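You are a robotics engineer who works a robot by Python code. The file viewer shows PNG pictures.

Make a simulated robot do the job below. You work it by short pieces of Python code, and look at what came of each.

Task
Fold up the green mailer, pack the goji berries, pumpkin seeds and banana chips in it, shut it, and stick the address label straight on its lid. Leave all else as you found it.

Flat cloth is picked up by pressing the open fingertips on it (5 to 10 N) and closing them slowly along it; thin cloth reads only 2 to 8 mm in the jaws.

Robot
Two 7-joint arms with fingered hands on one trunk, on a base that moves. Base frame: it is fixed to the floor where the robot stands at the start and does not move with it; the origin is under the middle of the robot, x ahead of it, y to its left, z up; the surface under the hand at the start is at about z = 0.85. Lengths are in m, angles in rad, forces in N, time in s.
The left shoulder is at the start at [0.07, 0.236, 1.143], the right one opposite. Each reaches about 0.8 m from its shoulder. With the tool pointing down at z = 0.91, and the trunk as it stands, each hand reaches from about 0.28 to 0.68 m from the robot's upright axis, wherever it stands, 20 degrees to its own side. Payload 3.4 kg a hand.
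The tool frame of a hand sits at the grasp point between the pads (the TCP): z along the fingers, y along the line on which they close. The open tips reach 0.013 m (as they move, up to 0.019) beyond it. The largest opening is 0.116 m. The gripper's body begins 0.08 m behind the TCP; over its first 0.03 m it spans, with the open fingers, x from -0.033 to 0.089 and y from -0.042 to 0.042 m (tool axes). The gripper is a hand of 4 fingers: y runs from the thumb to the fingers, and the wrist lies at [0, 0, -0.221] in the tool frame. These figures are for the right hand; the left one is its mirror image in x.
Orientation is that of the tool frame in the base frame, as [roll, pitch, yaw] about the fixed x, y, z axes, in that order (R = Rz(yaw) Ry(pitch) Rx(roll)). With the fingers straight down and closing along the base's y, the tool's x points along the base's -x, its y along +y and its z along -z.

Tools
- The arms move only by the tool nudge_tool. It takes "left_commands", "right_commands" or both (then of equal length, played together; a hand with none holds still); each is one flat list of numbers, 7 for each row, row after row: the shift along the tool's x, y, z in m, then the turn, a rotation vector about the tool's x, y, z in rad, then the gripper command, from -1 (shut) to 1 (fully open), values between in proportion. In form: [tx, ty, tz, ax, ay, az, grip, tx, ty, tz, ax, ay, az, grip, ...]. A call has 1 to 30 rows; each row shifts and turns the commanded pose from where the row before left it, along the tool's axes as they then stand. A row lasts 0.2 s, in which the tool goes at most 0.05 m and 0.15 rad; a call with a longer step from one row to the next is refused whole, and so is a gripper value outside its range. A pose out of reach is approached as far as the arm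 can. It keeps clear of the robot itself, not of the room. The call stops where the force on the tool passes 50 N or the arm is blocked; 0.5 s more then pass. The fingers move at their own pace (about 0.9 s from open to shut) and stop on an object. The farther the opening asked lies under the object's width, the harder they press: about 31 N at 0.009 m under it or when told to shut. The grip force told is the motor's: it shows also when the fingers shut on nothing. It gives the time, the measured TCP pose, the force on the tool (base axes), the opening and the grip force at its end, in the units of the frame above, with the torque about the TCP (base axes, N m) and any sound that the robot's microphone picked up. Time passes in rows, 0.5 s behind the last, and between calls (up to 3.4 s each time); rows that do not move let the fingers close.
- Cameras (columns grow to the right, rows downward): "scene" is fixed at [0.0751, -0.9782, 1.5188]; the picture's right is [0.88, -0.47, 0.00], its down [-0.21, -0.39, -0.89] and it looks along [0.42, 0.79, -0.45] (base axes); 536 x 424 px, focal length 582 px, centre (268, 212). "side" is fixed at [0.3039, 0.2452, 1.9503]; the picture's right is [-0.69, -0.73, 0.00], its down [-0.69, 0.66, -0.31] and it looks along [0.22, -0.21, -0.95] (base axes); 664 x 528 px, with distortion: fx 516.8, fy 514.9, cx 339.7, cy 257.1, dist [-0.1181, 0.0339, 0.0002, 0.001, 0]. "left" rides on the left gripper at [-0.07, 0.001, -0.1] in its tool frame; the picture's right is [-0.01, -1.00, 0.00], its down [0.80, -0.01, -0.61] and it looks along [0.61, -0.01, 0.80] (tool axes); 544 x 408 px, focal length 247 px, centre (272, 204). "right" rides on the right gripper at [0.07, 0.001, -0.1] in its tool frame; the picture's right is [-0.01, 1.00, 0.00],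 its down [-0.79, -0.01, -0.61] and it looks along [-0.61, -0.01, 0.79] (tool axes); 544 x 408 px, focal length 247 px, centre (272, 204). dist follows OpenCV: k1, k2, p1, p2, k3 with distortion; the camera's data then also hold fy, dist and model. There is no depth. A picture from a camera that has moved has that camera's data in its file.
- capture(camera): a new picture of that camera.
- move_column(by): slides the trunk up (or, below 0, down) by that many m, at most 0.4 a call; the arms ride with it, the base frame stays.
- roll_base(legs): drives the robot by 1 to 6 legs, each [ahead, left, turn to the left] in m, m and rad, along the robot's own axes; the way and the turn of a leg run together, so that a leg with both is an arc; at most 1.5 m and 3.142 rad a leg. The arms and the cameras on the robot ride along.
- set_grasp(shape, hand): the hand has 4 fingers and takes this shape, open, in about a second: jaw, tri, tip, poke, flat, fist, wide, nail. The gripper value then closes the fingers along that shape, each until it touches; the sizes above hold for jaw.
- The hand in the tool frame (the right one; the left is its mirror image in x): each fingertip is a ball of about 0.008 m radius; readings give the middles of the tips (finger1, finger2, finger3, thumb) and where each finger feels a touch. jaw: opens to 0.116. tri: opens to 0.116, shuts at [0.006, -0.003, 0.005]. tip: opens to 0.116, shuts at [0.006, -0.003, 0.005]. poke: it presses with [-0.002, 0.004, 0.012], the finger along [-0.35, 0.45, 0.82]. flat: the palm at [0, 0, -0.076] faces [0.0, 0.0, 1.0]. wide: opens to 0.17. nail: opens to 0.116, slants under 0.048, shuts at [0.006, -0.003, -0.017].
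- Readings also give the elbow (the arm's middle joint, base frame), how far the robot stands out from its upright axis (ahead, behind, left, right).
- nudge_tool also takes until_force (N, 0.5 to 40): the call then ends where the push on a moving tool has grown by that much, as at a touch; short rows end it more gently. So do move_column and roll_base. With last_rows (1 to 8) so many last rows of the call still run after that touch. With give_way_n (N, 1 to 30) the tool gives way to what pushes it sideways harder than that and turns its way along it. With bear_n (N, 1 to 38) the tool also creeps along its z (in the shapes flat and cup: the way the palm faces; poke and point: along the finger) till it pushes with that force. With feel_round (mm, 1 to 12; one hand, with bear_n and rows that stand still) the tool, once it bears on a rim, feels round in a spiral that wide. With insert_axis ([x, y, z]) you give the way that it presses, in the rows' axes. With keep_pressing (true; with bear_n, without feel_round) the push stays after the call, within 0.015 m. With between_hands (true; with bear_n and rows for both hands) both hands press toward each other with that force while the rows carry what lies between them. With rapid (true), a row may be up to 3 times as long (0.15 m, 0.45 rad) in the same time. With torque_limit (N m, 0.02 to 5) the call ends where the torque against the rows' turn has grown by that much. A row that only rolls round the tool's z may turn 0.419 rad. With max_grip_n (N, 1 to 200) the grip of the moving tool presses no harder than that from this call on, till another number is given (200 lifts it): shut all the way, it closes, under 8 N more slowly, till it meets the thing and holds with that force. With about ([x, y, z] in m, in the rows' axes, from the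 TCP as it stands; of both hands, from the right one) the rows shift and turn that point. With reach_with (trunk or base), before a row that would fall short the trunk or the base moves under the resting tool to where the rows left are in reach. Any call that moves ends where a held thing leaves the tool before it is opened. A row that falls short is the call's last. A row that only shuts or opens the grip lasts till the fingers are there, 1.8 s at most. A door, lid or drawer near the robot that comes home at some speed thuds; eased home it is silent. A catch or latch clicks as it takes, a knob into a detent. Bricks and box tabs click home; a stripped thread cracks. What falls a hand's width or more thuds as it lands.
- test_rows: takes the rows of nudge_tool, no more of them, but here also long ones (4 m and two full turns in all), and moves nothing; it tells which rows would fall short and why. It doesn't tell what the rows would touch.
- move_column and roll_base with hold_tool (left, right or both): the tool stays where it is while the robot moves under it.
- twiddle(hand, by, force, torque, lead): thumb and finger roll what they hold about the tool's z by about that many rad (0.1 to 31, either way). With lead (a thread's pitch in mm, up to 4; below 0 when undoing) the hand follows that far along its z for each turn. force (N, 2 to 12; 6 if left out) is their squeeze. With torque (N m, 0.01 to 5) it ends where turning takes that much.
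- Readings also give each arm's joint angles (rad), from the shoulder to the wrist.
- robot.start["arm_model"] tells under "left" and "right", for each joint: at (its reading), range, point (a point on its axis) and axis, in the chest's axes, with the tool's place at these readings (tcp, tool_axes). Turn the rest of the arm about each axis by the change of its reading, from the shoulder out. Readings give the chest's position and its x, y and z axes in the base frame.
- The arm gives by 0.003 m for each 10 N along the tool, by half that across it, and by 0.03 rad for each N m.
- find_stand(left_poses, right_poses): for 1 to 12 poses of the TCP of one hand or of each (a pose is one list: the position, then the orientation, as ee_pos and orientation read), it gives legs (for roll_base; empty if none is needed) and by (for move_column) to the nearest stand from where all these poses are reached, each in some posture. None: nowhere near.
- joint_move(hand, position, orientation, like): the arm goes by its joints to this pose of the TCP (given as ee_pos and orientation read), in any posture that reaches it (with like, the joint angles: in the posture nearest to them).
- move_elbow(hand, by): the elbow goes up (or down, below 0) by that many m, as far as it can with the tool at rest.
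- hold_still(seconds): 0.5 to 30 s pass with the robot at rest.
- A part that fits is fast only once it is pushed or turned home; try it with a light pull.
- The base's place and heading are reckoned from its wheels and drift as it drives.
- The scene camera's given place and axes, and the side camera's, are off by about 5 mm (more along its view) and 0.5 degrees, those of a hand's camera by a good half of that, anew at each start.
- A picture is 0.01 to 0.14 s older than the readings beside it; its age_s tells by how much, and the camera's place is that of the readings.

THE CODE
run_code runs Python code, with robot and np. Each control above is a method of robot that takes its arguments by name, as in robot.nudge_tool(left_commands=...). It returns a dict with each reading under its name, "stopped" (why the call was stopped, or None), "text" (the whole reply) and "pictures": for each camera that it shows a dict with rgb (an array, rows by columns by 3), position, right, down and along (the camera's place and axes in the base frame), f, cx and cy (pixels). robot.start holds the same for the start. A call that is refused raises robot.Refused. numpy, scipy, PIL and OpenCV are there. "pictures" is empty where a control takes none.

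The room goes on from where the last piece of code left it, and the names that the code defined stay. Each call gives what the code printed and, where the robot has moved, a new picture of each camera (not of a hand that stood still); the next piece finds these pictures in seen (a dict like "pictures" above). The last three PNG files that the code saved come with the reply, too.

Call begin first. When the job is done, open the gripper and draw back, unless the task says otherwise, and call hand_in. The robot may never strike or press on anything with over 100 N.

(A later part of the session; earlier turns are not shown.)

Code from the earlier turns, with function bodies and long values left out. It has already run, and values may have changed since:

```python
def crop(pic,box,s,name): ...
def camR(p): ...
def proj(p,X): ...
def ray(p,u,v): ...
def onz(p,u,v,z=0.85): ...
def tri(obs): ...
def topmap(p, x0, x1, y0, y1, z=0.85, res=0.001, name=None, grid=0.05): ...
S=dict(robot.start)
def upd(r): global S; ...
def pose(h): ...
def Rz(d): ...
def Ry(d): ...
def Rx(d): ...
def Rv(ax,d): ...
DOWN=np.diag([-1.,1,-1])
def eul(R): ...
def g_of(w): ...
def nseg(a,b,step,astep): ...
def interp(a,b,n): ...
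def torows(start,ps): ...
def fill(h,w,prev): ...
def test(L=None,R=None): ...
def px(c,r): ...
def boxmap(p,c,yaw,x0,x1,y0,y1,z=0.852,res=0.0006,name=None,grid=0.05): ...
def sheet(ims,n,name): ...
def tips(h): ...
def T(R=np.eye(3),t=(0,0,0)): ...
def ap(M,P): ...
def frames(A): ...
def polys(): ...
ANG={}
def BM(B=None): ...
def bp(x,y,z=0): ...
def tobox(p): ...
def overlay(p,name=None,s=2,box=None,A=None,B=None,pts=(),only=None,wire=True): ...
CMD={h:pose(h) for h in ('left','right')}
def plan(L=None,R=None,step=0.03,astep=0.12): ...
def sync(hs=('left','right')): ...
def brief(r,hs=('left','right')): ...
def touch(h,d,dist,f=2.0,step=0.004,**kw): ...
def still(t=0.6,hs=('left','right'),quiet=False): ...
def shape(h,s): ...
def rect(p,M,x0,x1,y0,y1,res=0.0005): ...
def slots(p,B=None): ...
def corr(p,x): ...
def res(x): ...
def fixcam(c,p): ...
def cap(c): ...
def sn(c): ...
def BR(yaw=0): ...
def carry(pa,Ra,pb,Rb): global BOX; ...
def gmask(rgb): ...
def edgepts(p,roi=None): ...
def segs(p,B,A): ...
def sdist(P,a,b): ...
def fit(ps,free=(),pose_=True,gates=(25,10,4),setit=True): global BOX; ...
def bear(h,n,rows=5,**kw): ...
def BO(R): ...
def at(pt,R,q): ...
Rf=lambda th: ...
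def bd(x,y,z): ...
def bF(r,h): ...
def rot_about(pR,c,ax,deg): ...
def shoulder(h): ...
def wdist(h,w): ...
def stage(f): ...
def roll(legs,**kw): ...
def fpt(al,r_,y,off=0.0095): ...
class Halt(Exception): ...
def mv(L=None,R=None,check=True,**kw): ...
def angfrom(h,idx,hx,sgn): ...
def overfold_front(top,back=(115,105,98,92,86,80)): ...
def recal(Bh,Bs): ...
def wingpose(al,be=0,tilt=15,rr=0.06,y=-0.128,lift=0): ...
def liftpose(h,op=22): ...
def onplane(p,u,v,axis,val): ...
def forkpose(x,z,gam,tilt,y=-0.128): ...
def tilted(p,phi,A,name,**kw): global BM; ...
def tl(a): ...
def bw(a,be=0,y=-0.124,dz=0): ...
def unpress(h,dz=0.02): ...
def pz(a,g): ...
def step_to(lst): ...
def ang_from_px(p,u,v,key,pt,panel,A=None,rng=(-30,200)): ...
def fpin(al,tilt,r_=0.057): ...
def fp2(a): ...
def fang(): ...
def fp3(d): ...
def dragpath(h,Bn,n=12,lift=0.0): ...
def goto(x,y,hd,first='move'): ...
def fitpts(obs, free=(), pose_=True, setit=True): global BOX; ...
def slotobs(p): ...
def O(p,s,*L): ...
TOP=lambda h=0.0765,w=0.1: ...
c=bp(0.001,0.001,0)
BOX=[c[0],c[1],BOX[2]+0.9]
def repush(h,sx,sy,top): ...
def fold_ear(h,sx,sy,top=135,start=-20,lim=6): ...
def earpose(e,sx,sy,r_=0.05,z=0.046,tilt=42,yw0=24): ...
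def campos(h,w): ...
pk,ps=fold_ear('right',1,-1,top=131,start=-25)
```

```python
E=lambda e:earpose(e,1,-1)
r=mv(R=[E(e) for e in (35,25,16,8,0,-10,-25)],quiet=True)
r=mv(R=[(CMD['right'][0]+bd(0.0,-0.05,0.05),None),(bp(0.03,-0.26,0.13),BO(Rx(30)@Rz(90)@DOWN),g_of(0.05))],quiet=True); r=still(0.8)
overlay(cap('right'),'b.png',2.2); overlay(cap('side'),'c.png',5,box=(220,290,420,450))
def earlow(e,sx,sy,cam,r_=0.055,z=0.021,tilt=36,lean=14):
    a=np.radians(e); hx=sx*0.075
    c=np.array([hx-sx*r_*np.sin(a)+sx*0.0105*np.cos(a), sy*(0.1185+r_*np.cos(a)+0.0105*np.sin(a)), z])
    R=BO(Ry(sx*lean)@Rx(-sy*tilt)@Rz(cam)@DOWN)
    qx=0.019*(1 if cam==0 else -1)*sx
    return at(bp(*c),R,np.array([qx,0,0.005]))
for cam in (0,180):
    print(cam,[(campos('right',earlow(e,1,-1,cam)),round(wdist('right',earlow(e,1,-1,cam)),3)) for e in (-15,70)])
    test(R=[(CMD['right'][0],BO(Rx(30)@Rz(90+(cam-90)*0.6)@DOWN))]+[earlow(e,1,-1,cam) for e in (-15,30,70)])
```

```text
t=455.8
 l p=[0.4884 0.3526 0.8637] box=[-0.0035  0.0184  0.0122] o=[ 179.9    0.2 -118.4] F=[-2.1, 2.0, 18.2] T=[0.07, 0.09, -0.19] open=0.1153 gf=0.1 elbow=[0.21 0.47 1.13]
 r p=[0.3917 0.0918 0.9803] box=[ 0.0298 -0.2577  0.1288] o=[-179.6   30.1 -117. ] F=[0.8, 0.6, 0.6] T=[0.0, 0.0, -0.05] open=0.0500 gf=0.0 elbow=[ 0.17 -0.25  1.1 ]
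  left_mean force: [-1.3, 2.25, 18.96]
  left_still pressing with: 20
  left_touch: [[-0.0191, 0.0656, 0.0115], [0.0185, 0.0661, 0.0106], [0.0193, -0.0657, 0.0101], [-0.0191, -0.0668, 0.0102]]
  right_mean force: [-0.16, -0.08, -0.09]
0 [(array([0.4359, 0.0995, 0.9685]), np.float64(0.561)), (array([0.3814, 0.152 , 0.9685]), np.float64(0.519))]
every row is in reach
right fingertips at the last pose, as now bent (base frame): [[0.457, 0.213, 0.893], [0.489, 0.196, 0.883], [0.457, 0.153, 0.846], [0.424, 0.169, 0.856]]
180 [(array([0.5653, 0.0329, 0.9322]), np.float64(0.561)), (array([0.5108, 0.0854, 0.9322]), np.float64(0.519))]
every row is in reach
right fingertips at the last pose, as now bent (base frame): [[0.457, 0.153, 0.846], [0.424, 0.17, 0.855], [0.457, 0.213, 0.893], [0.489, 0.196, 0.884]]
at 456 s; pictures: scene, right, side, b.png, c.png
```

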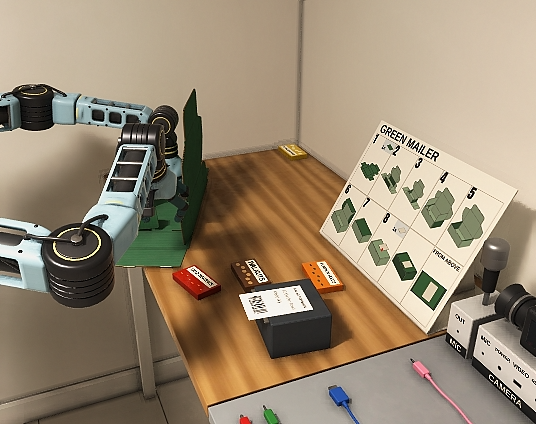

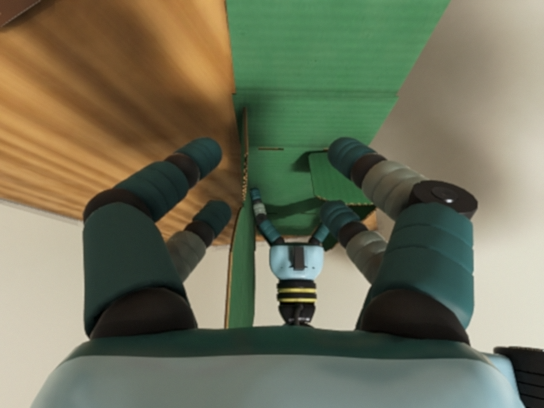

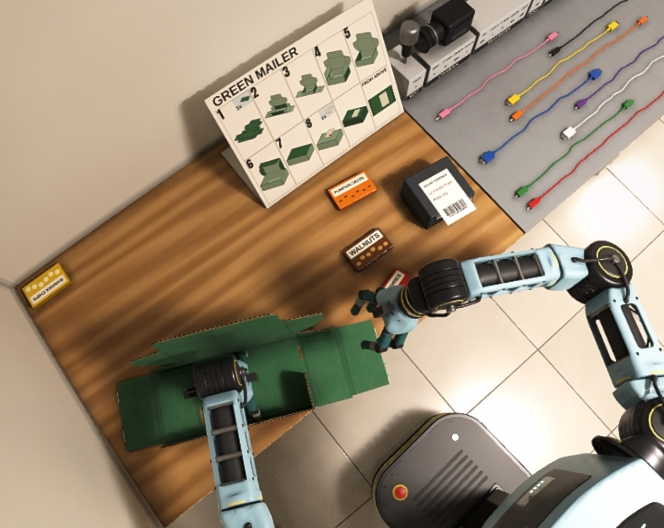

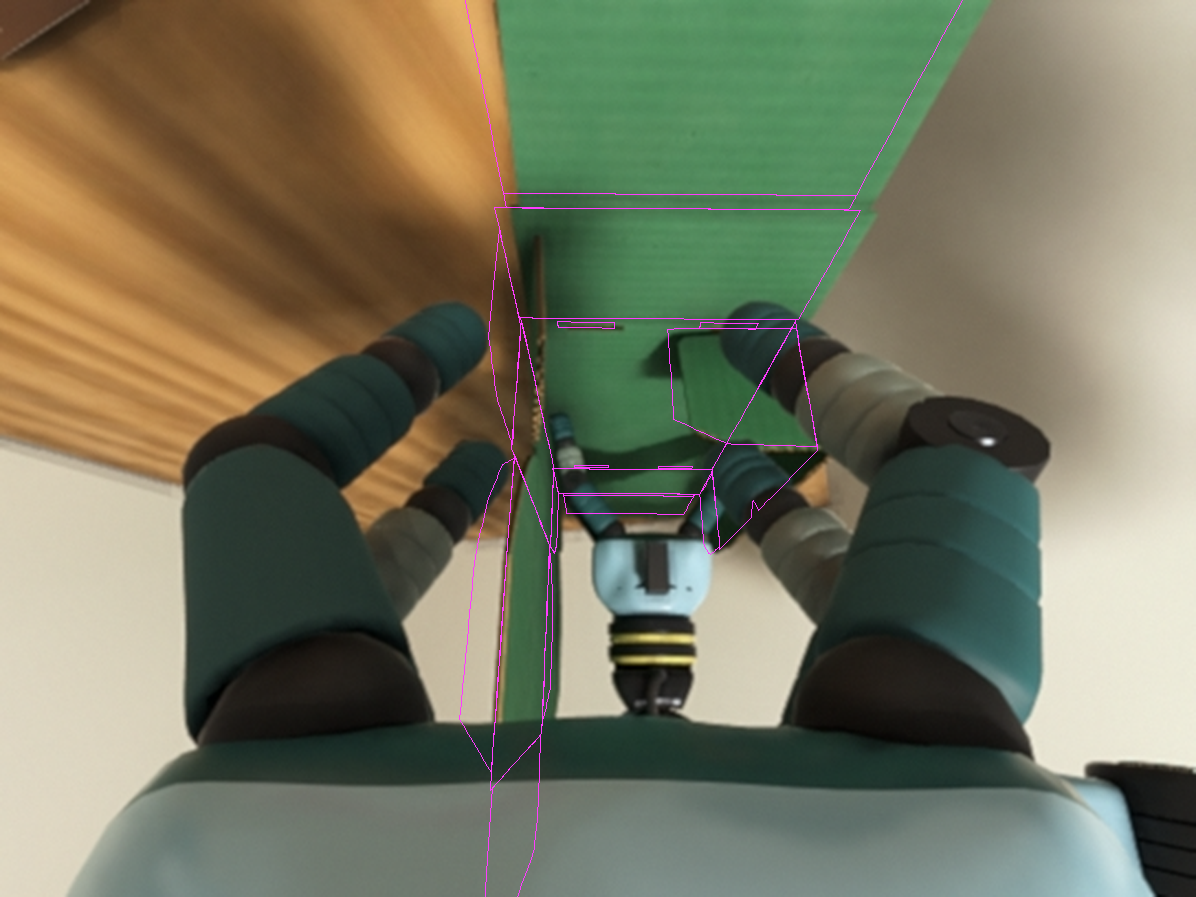

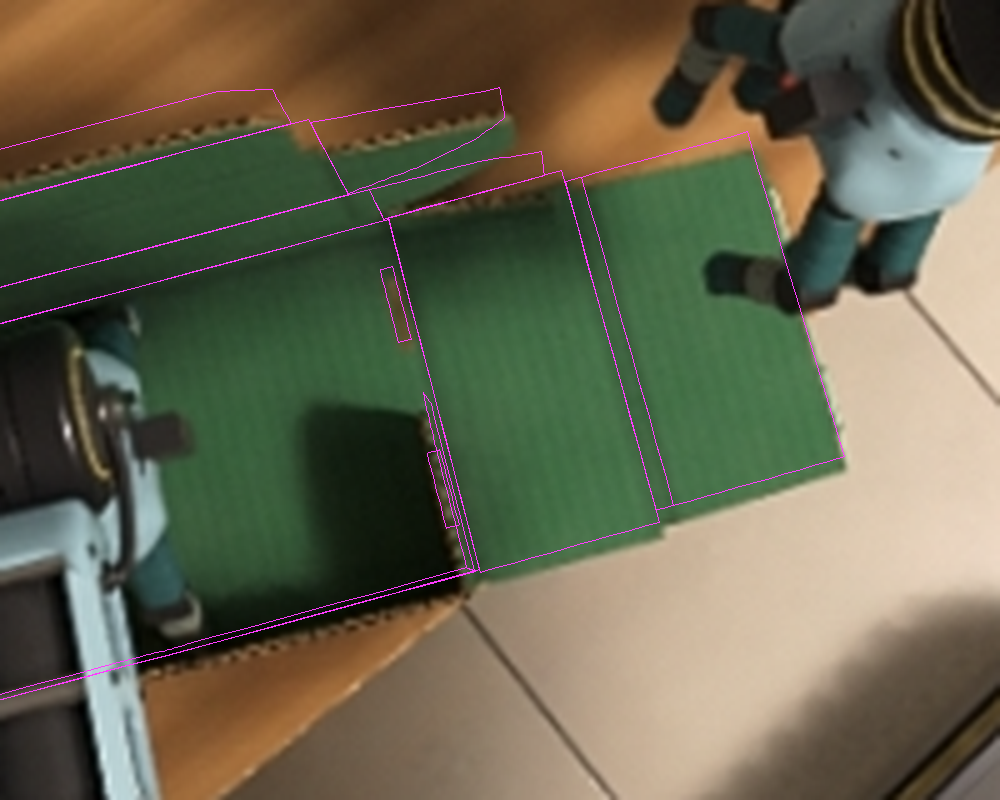

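```python
c=bp(-0.003,0,0); BOX=[c[0],c[1],BOX[2]-1.1]; ANG.update(eBR=8,eFR=94,back=91)
E=lambda e:earlow(e,1,-1,180)
p,R=E(-18)
r=mv(R=[(CMD['right'][0]+bd(0.03,-0.02,0),BO(Rx(33)@Rz(140)@DOWN),g_of(0.001)),(p+bd(0.01,-0.05,0.07),R),(p+bd(0.005,-0.04,0.012),R),(p,R)],quiet=True)
for es in ([-8,2,10],[18,26],[34,42],[50,58],[66,75]):
    r=mv(R=[E(e) for e in es],quiet=True); r=still(0.5,quiet=True); print(es[-1],bF(r,'right'),r.get('right_touch'))
    if np.linalg.norm(bF(r,'right'))>6: raise Halt('force')
overlay(cap('side'),'c.png',5,box=(220,290,420,450),A={**ANG,'eBR':75})
```

```text
10 [ 0.044   0.1714 -0.2   ] None
26 [ 2.8507 -0.0199  0.33  ] None
42 [ 1.831  -0.7626 -0.02  ] None
58 [ 0.2903 -1.0023  0.25  ] None
75 [ 0.668  -0.6283 -0.1   ] None
at 467 s; pictures: scene, right, side, c.png
```

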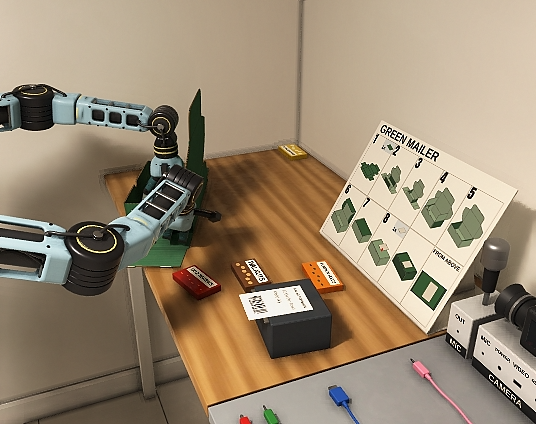

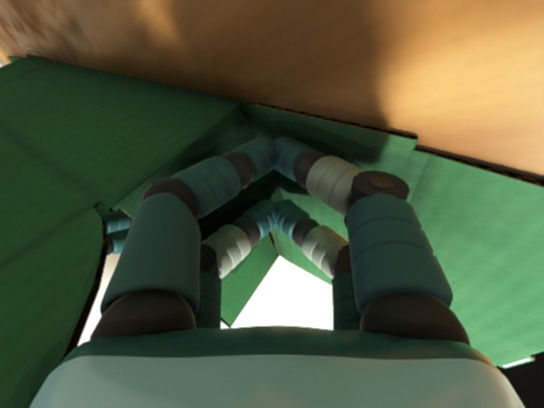

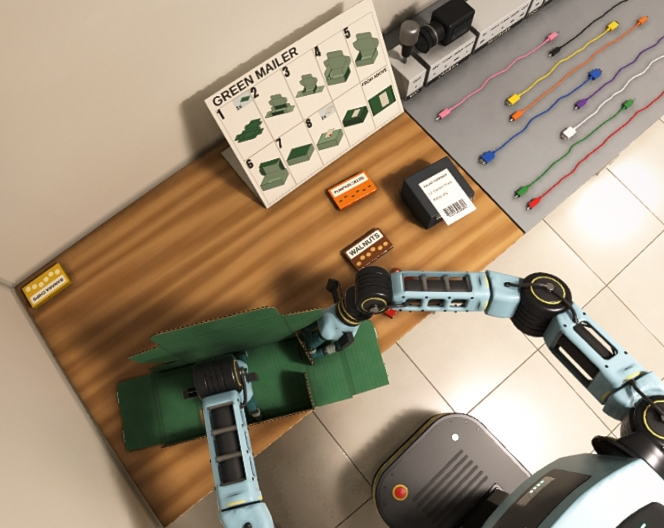

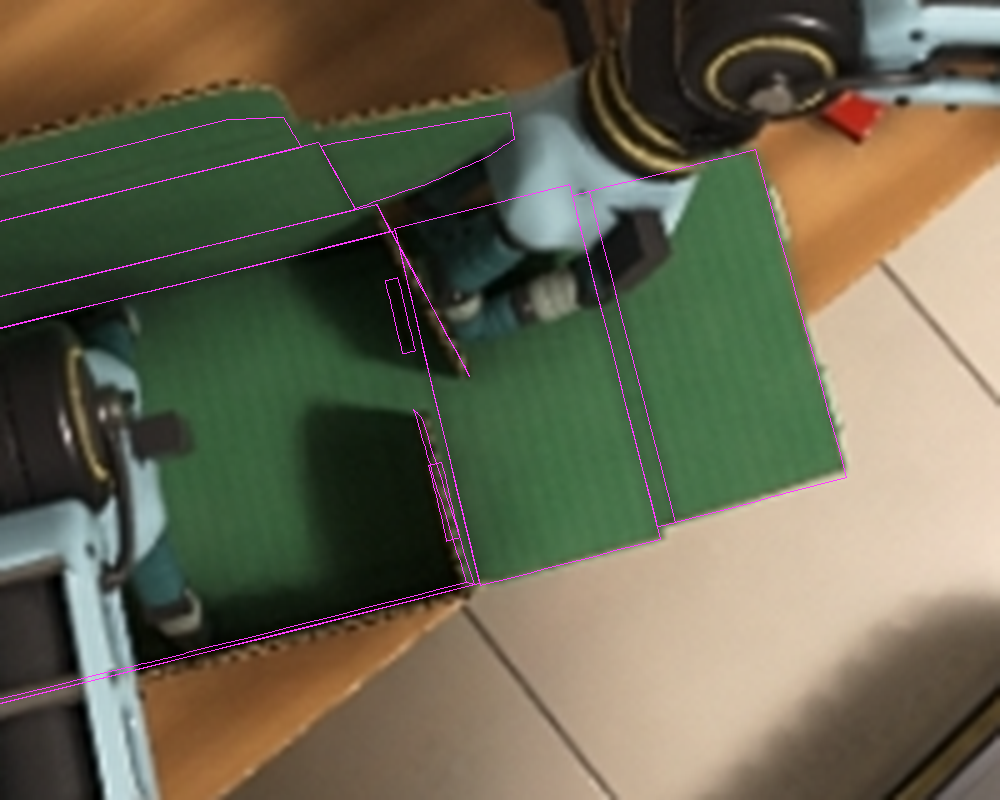

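```python
r=mv(R=[E(60),E(45),E(30),(E(30)[0]+bd(0,-0.05,0.03),None),(bp(0.04,-0.24,0.10),BO(Rx(38)@Rz(135)@DOWN))],quiet=True)
E2=lambda e:earpose(e,1,-1,yw0=0,z=0.043,tilt=48)
r=mv(R=[(E2(60)[0]+bd(0,-0.07,0.025),E2(60)[1]),(E2(60)[0]+bd(0,-0.045,0.0),E2(60)[1])],quiet=True); overlay(cap('side'),'a.png',5,box=(220,290,420,450),A={**ANG,'eBR':40})
for es in ([60],[70,80,90],[100,110,120],[126,132]):
    r=mv(R=[E2(e) for e in es],quiet=True,step=0.012); r=still(0.5,quiet=True); print(es[-1],bF(r,'right'),r.get('right_touch'))
    if np.linalg.norm(bF(r,'right'))>6: raise Halt('force')
r=mv(R=[E2(e) for e in (120,105,90,75)]+[(bp(0,-0.20,0.075),None),(bp(0.0,-0.25,0.13),BO(Rx(25)@Rz(90)@DOWN),g_of(0.07))],quiet=True); still(0.8,quiet=True)
ANG['eBR']=90
overlay(cap('right'),'b.png',2.2); overlay(cap('side'),'c.png',5,box=(220,290,420,450))
```

```text
60 [ 0.3746 -0.1048 -0.37  ] None
90 [ 0.5057 -1.1702 -0.08  ] None
120 [ 0.1296 -0.7253  0.24  ] None
132 [ 0.18   -1.4933 -0.04  ] None
at 483 s; pictures: scene, right, side, a.png, b.png, c.png
```

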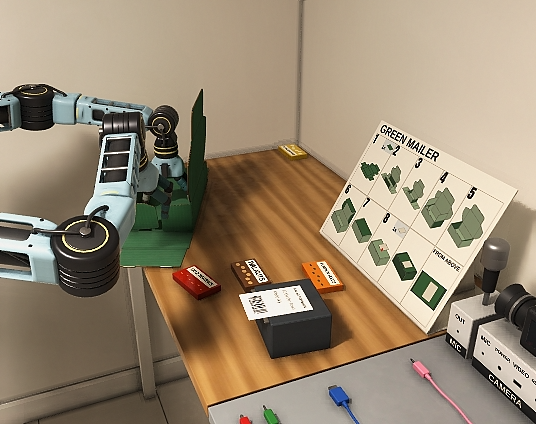

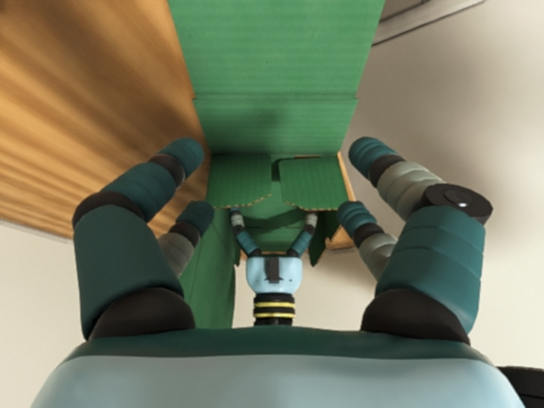

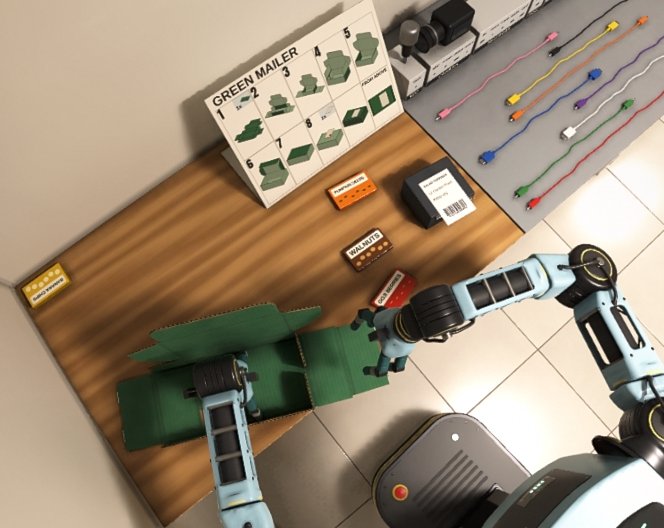

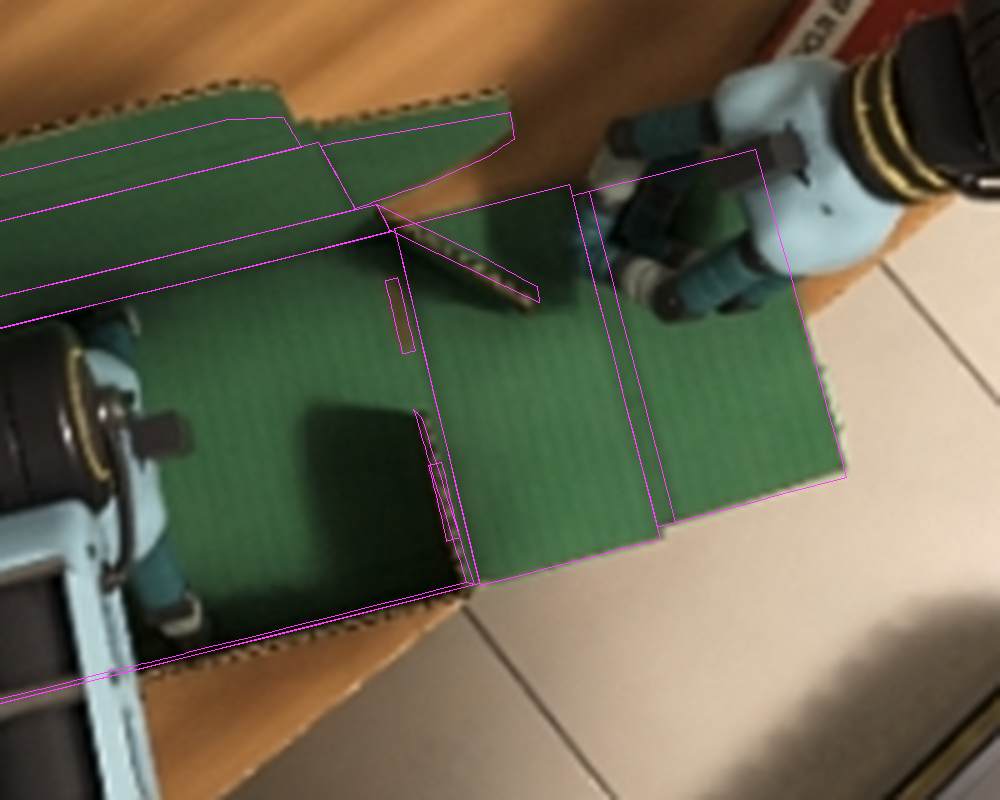

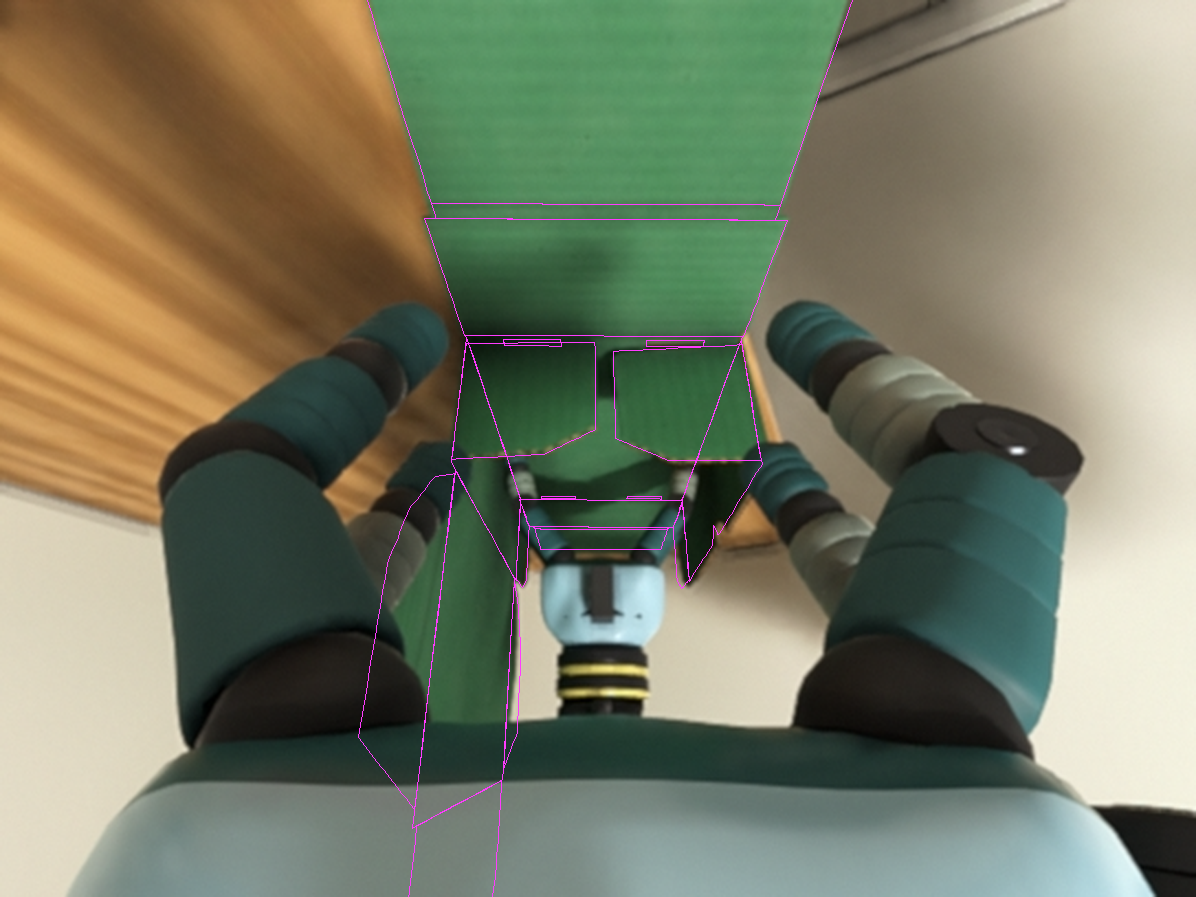

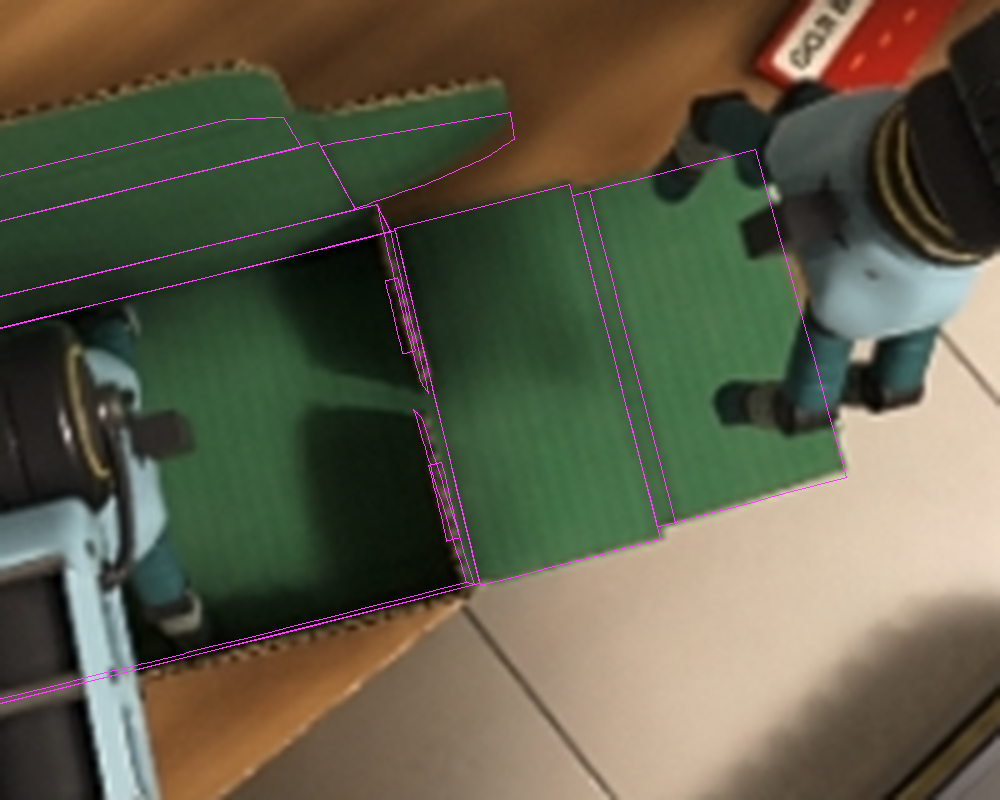

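```python
ANG.update(eBR=91,eFR=93,lid=-3)
r=mv(L=[(CMD['left'][0]+[0,0,0.016],None,g_of(0.10))],quiet=True,check=False); still(0.5,quiet=True); sync(['left'])
r=mv(L=[(bp(0.0,0.065,0.024),BR(90))],step=0.01,quiet=True); r=mv(L=[(None,None,1)],quiet=True)
r=bear('left',22,rows=7,keep_pressing=True)
shape('right','nail')
def RS(th,sy=-1,cam=0): return BO(Rx(-sy*th)@Rz(cam)@DOWN)
def ipt(s,psi,x,r_,sy=-1,off=0.0095):
    n='R' if sy<0 else 'L'; M=BM()@frames({'s'+n:s,'i'+n:psi})['i'+n]
    return ap(M,[r_,-sy*x,-off])
QN2=np.array([0,-0.026,-0.0156]); X0=-0.04
print(tobox(ipt(0,0,X0,0.06)),tobox(ipt(90,90,X0,0.06)))
r=mv(R=[(bp(-0.03,-0.29,0.11),BO(Rx(28)@Rz(45)@DOWN),g_of(0.04)),at(bp(X0,-0.305,0.06),RS(30),QN2),at(bp(X0,-0.302,0.005),RS(30),QN2)]); print(S['right_joint angles'])
still(0.5,quiet=True)
overlay(cap('right'),'b.png',2.2)
```

```text
!! left off by 0.0088 m 0.2 deg [-0.0019  0.0004 -0.0086]
t=483.5
 l p=[0.4892 0.3518 0.8714] box=[0.0002 0.0181 0.0199] o=[-180.     0.1 -118.3] F=[0.2, 0.5, -0.1] T=[0.01, -0.01, -0.01] open=0.0832 gf=0.0 elbow=[0.21 0.47 1.13]
t=488.0
 l p=[0.5128 0.3922 0.8638] box=[0.0018 0.0649 0.0123] o=[-179.9    0.3 -118.3] F=[1.4, 2.2, 22.7] T=[0.03, 0.02, -0.01] open=0.1156 gf=0.1 elbow=[0.21 0.45 1.12]
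  left_mean force: [1.18, 1.28, 13.17]
  left_still pressing with: 22
  left_touch: [[-0.0197, 0.0671, 0.0094], [0.019, 0.0667, 0.0106], [0.0184, -0.0682, 0.0097], [-0.0192, -0.0672, 0.0108]]
  right_mean force: [-0.12, 0.18, 0.0]
[-0.04   -0.265  -0.0095] [-0.04   -0.0552  0.0918]
t=493.7
 r p=[0.3196 0.116  0.8581] box=[-0.0372 -0.2699  0.0066] o=[150.3   0.2 151.8] F=[0.0, -0.3, 0.1] T=[0.01, -0.02, -0.01] open=0.0399 gf=0.0 elbow=[ 0.08 -0.17  0.91]
  left_still pressing with: 22
  left_touch: [[-0.0184, 0.0657, 0.0102], [0.0194, 0.0663, 0.0104], [0.0191, -0.0661, 0.0098], [-0.0184, -0.0656, 0.0103]]
[0.428, 0.349, -0.635, 2.035, -2.416, 1.606, 2.946]
at 494 s; pictures: scene, right, left, side, b.png
```

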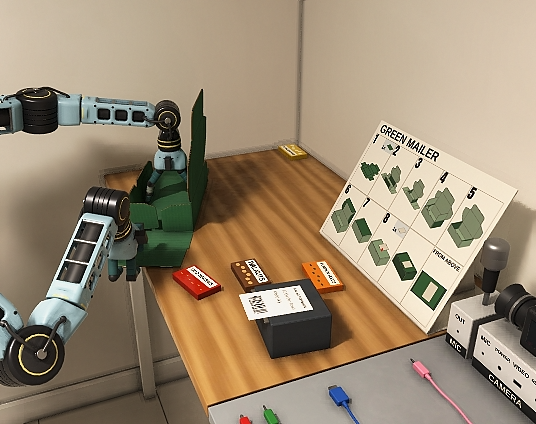

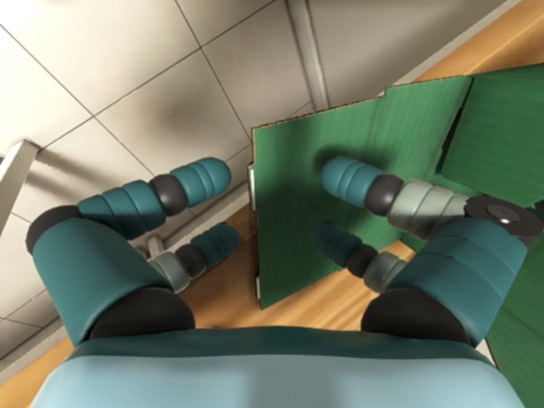

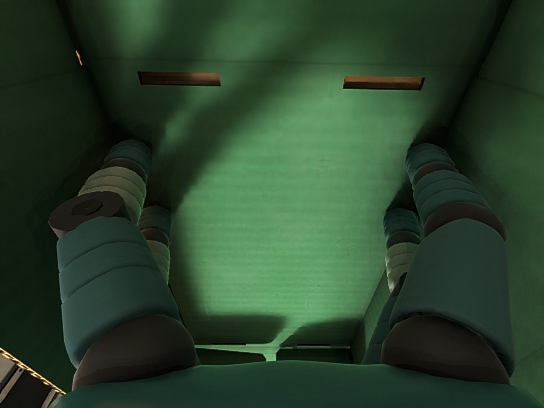

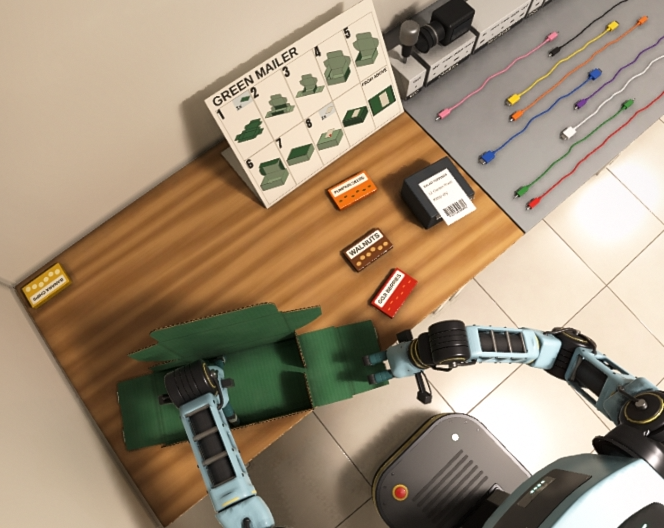

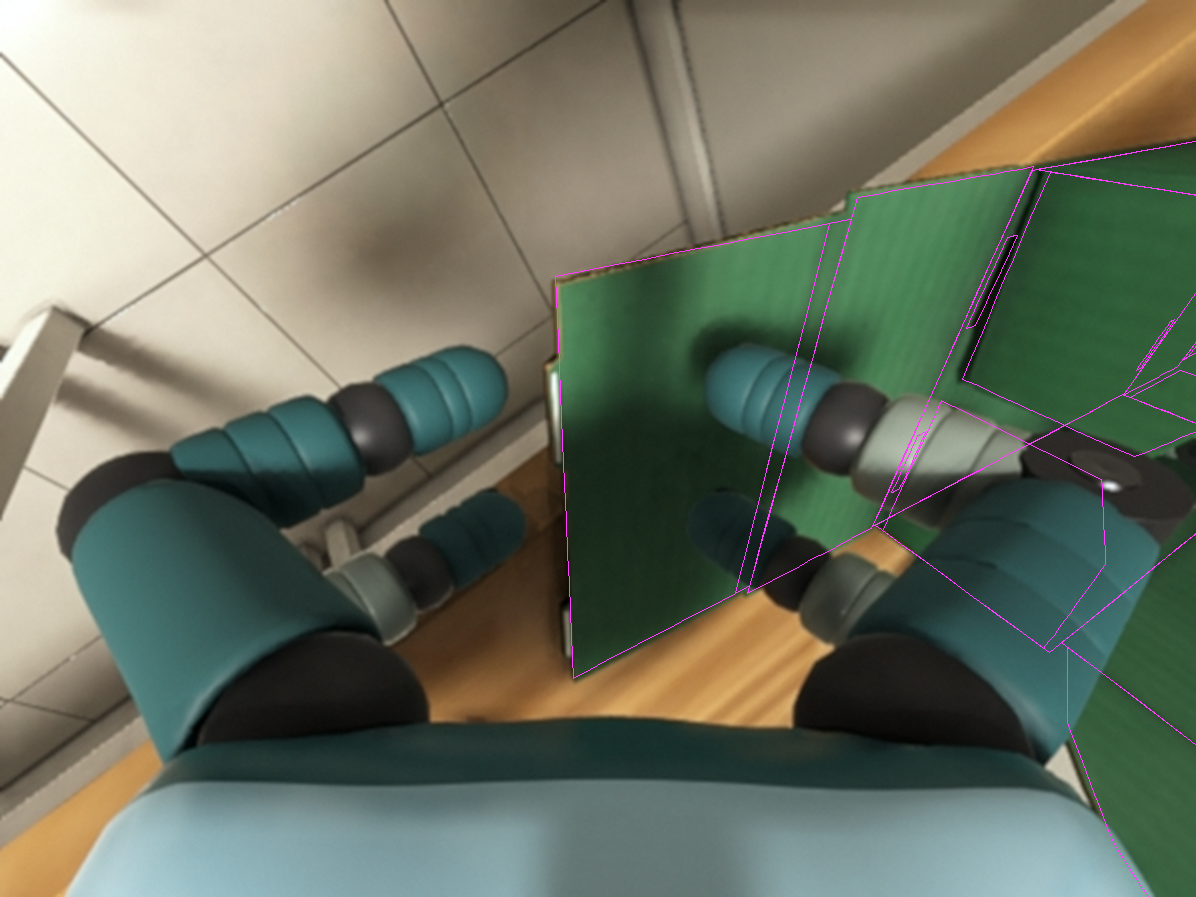

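```python
QN3=np.array([0,0.026,-0.0156])
r=mv(R=[at(bp(X0,-0.305,0.07),RS(30),QN2),(bp(-0.04,-0.29,0.10),BO(Rx(28)@Rz(90)@DOWN)),at(bp(X0,-0.305,0.07),RS(30,cam=180),QN3),at(bp(X0,-0.302,0.005),RS(30,cam=180),QN3)],quiet=True); print(S['right_joint angles'],S['right_elbow'])
r=mv(R=[at(bp(X0,-0.300,-0.0135),RS(30,cam=180),QN3),at(bp(X0,-0.264,-0.0135),RS(30,cam=180),QN3)],step=0.006,until_force=3,quiet=True); print(tobox(tips('right')))
if r.get('stopped'): raise Halt('touch')
HK=lambda s,psi,th=30:at(ipt(s,psi,X0,0.057),RS(th,cam=180),QN3)
for seq in ([(0,0),(2,1),(5,3),(8,6)],[(12,8),(18,10),(24,12),(30,14)],[(38,14),(46,14),(54,14),(62,14)],[(70,14),(76,14),(82,14)]):
    r=mv(R=[HK(*a) for a in seq],quiet=True); r=still(0.5,quiet=True); print(seq[-1],bF(r,'right'),r.get('right_touch'))
    if np.linalg.norm(bF(r,'right'))>6: raise Halt('force')
ANG.update(sR=82,iR=14)
overlay(cap('right'),'b.png',2.2); overlay(cap('side'),'c.png',5,box=(220,290,420,450))
```

```text
[0.796, 0.656, -1.044, 2.04, -2.15, 1.299, 0.065] [0.1197, -0.2392, 0.9917]
[[-0.0198 -0.2636 -0.0113]
 [-0.0572 -0.2629 -0.0125]
 [-0.0577 -0.2176  0.0135]
 [-0.0196 -0.2185  0.0152]]
(8, 6) [-0.1116 -0.4464 -0.39  ] None
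(30, 14) [-0.2012 -0.0062 -1.26  ] [[0.0193, 0.0191, -0.0182], None, None, None]
(62, 14) [ 0.3207 -0.9745  0.33  ] [[0.0186, 0.0197, -0.0134], None, None, None]
(82, 14) [-0.6505 -0.964  -0.06  ] [[0.0187, 0.0197, -0.012], None, None, None]
at 513 s; pictures: scene, right, side, b.png, c.png
```

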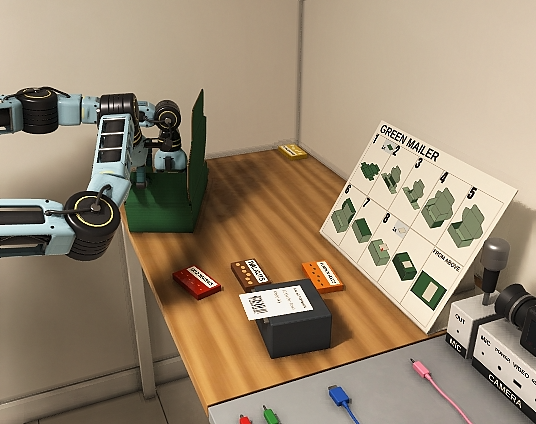

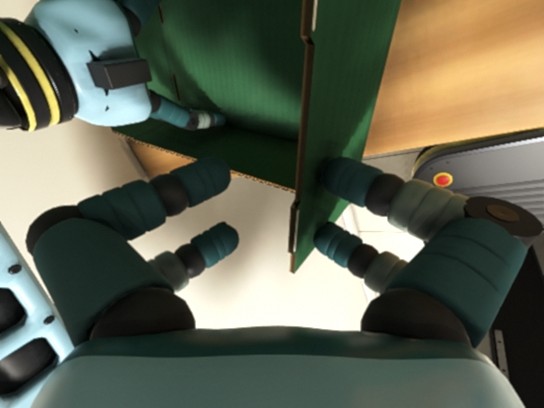

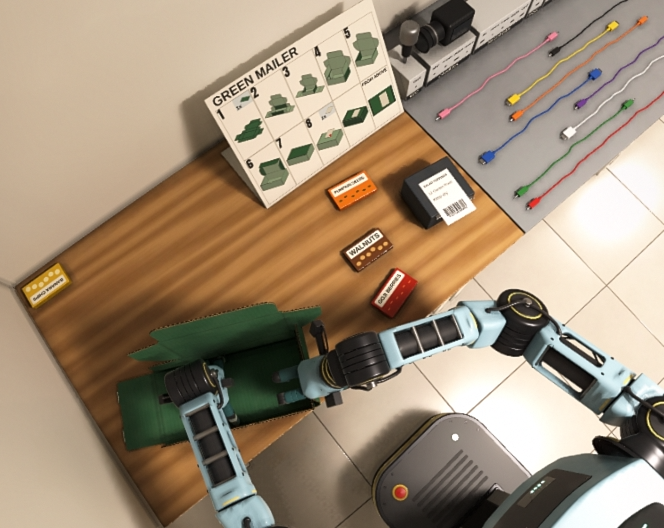

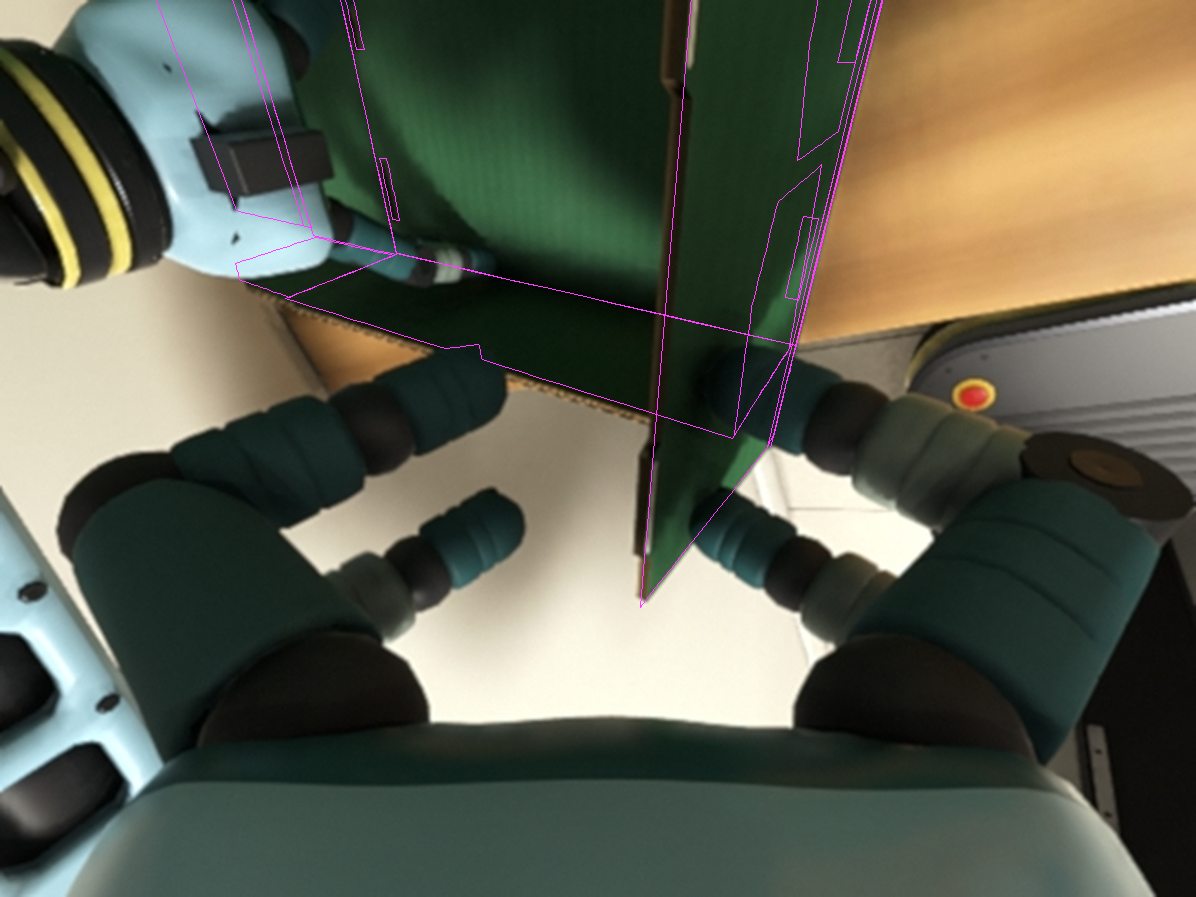

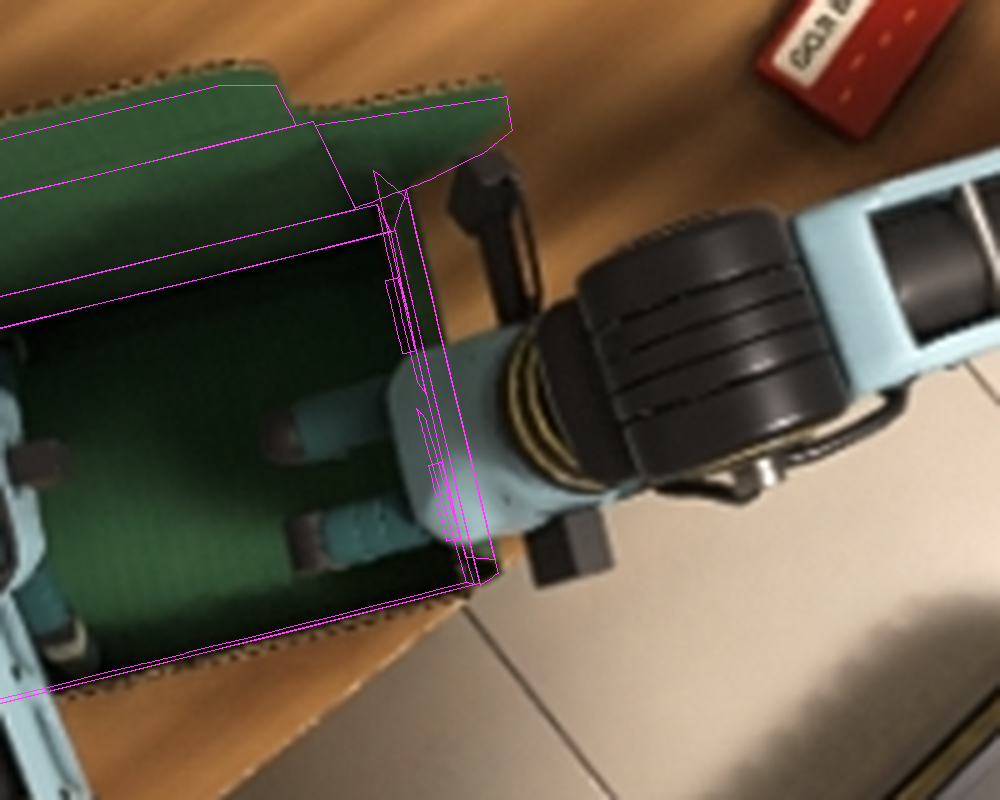

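```python
for seq in ([(86,16),(90,20)],[(90,27),(90,34)],[(90,40),(90,46)]):
    r=mv(R=[HK(*a) for a in seq],quiet=True); r=still(0.5,quiet=True); print(seq[-1],bF(r,'right'),r.get('right_touch'))
    if np.linalg.norm(bF(r,'right'))>7: raise Halt('force')
ANG.update(sR=90,iR=46)
overlay(cap('scene'),'a.png',6,box=(100,110,240,260)); overlay(cap('right'),'b.png',2.2); overlay(cap('left'),'c.png',2.2)
```

```text
(90, 20) [ 0.2756 -1.5441  0.05  ] [[0.0199, 0.0241, -0.0078], None, None, None]
(90, 34) [ 0.1431 -2.1835  0.36  ] [None, [-0.017, 0.0258, -0.0054], None, None]
(90, 46) [-1.453  -1.2034  1.58  ] [[0.0184, 0.0259, -0.0063], [-0.0191, 0.0257, -0.0067], None, None]
at 517 s; pictures: scene, right, side, a.png, b.png, c.png
```

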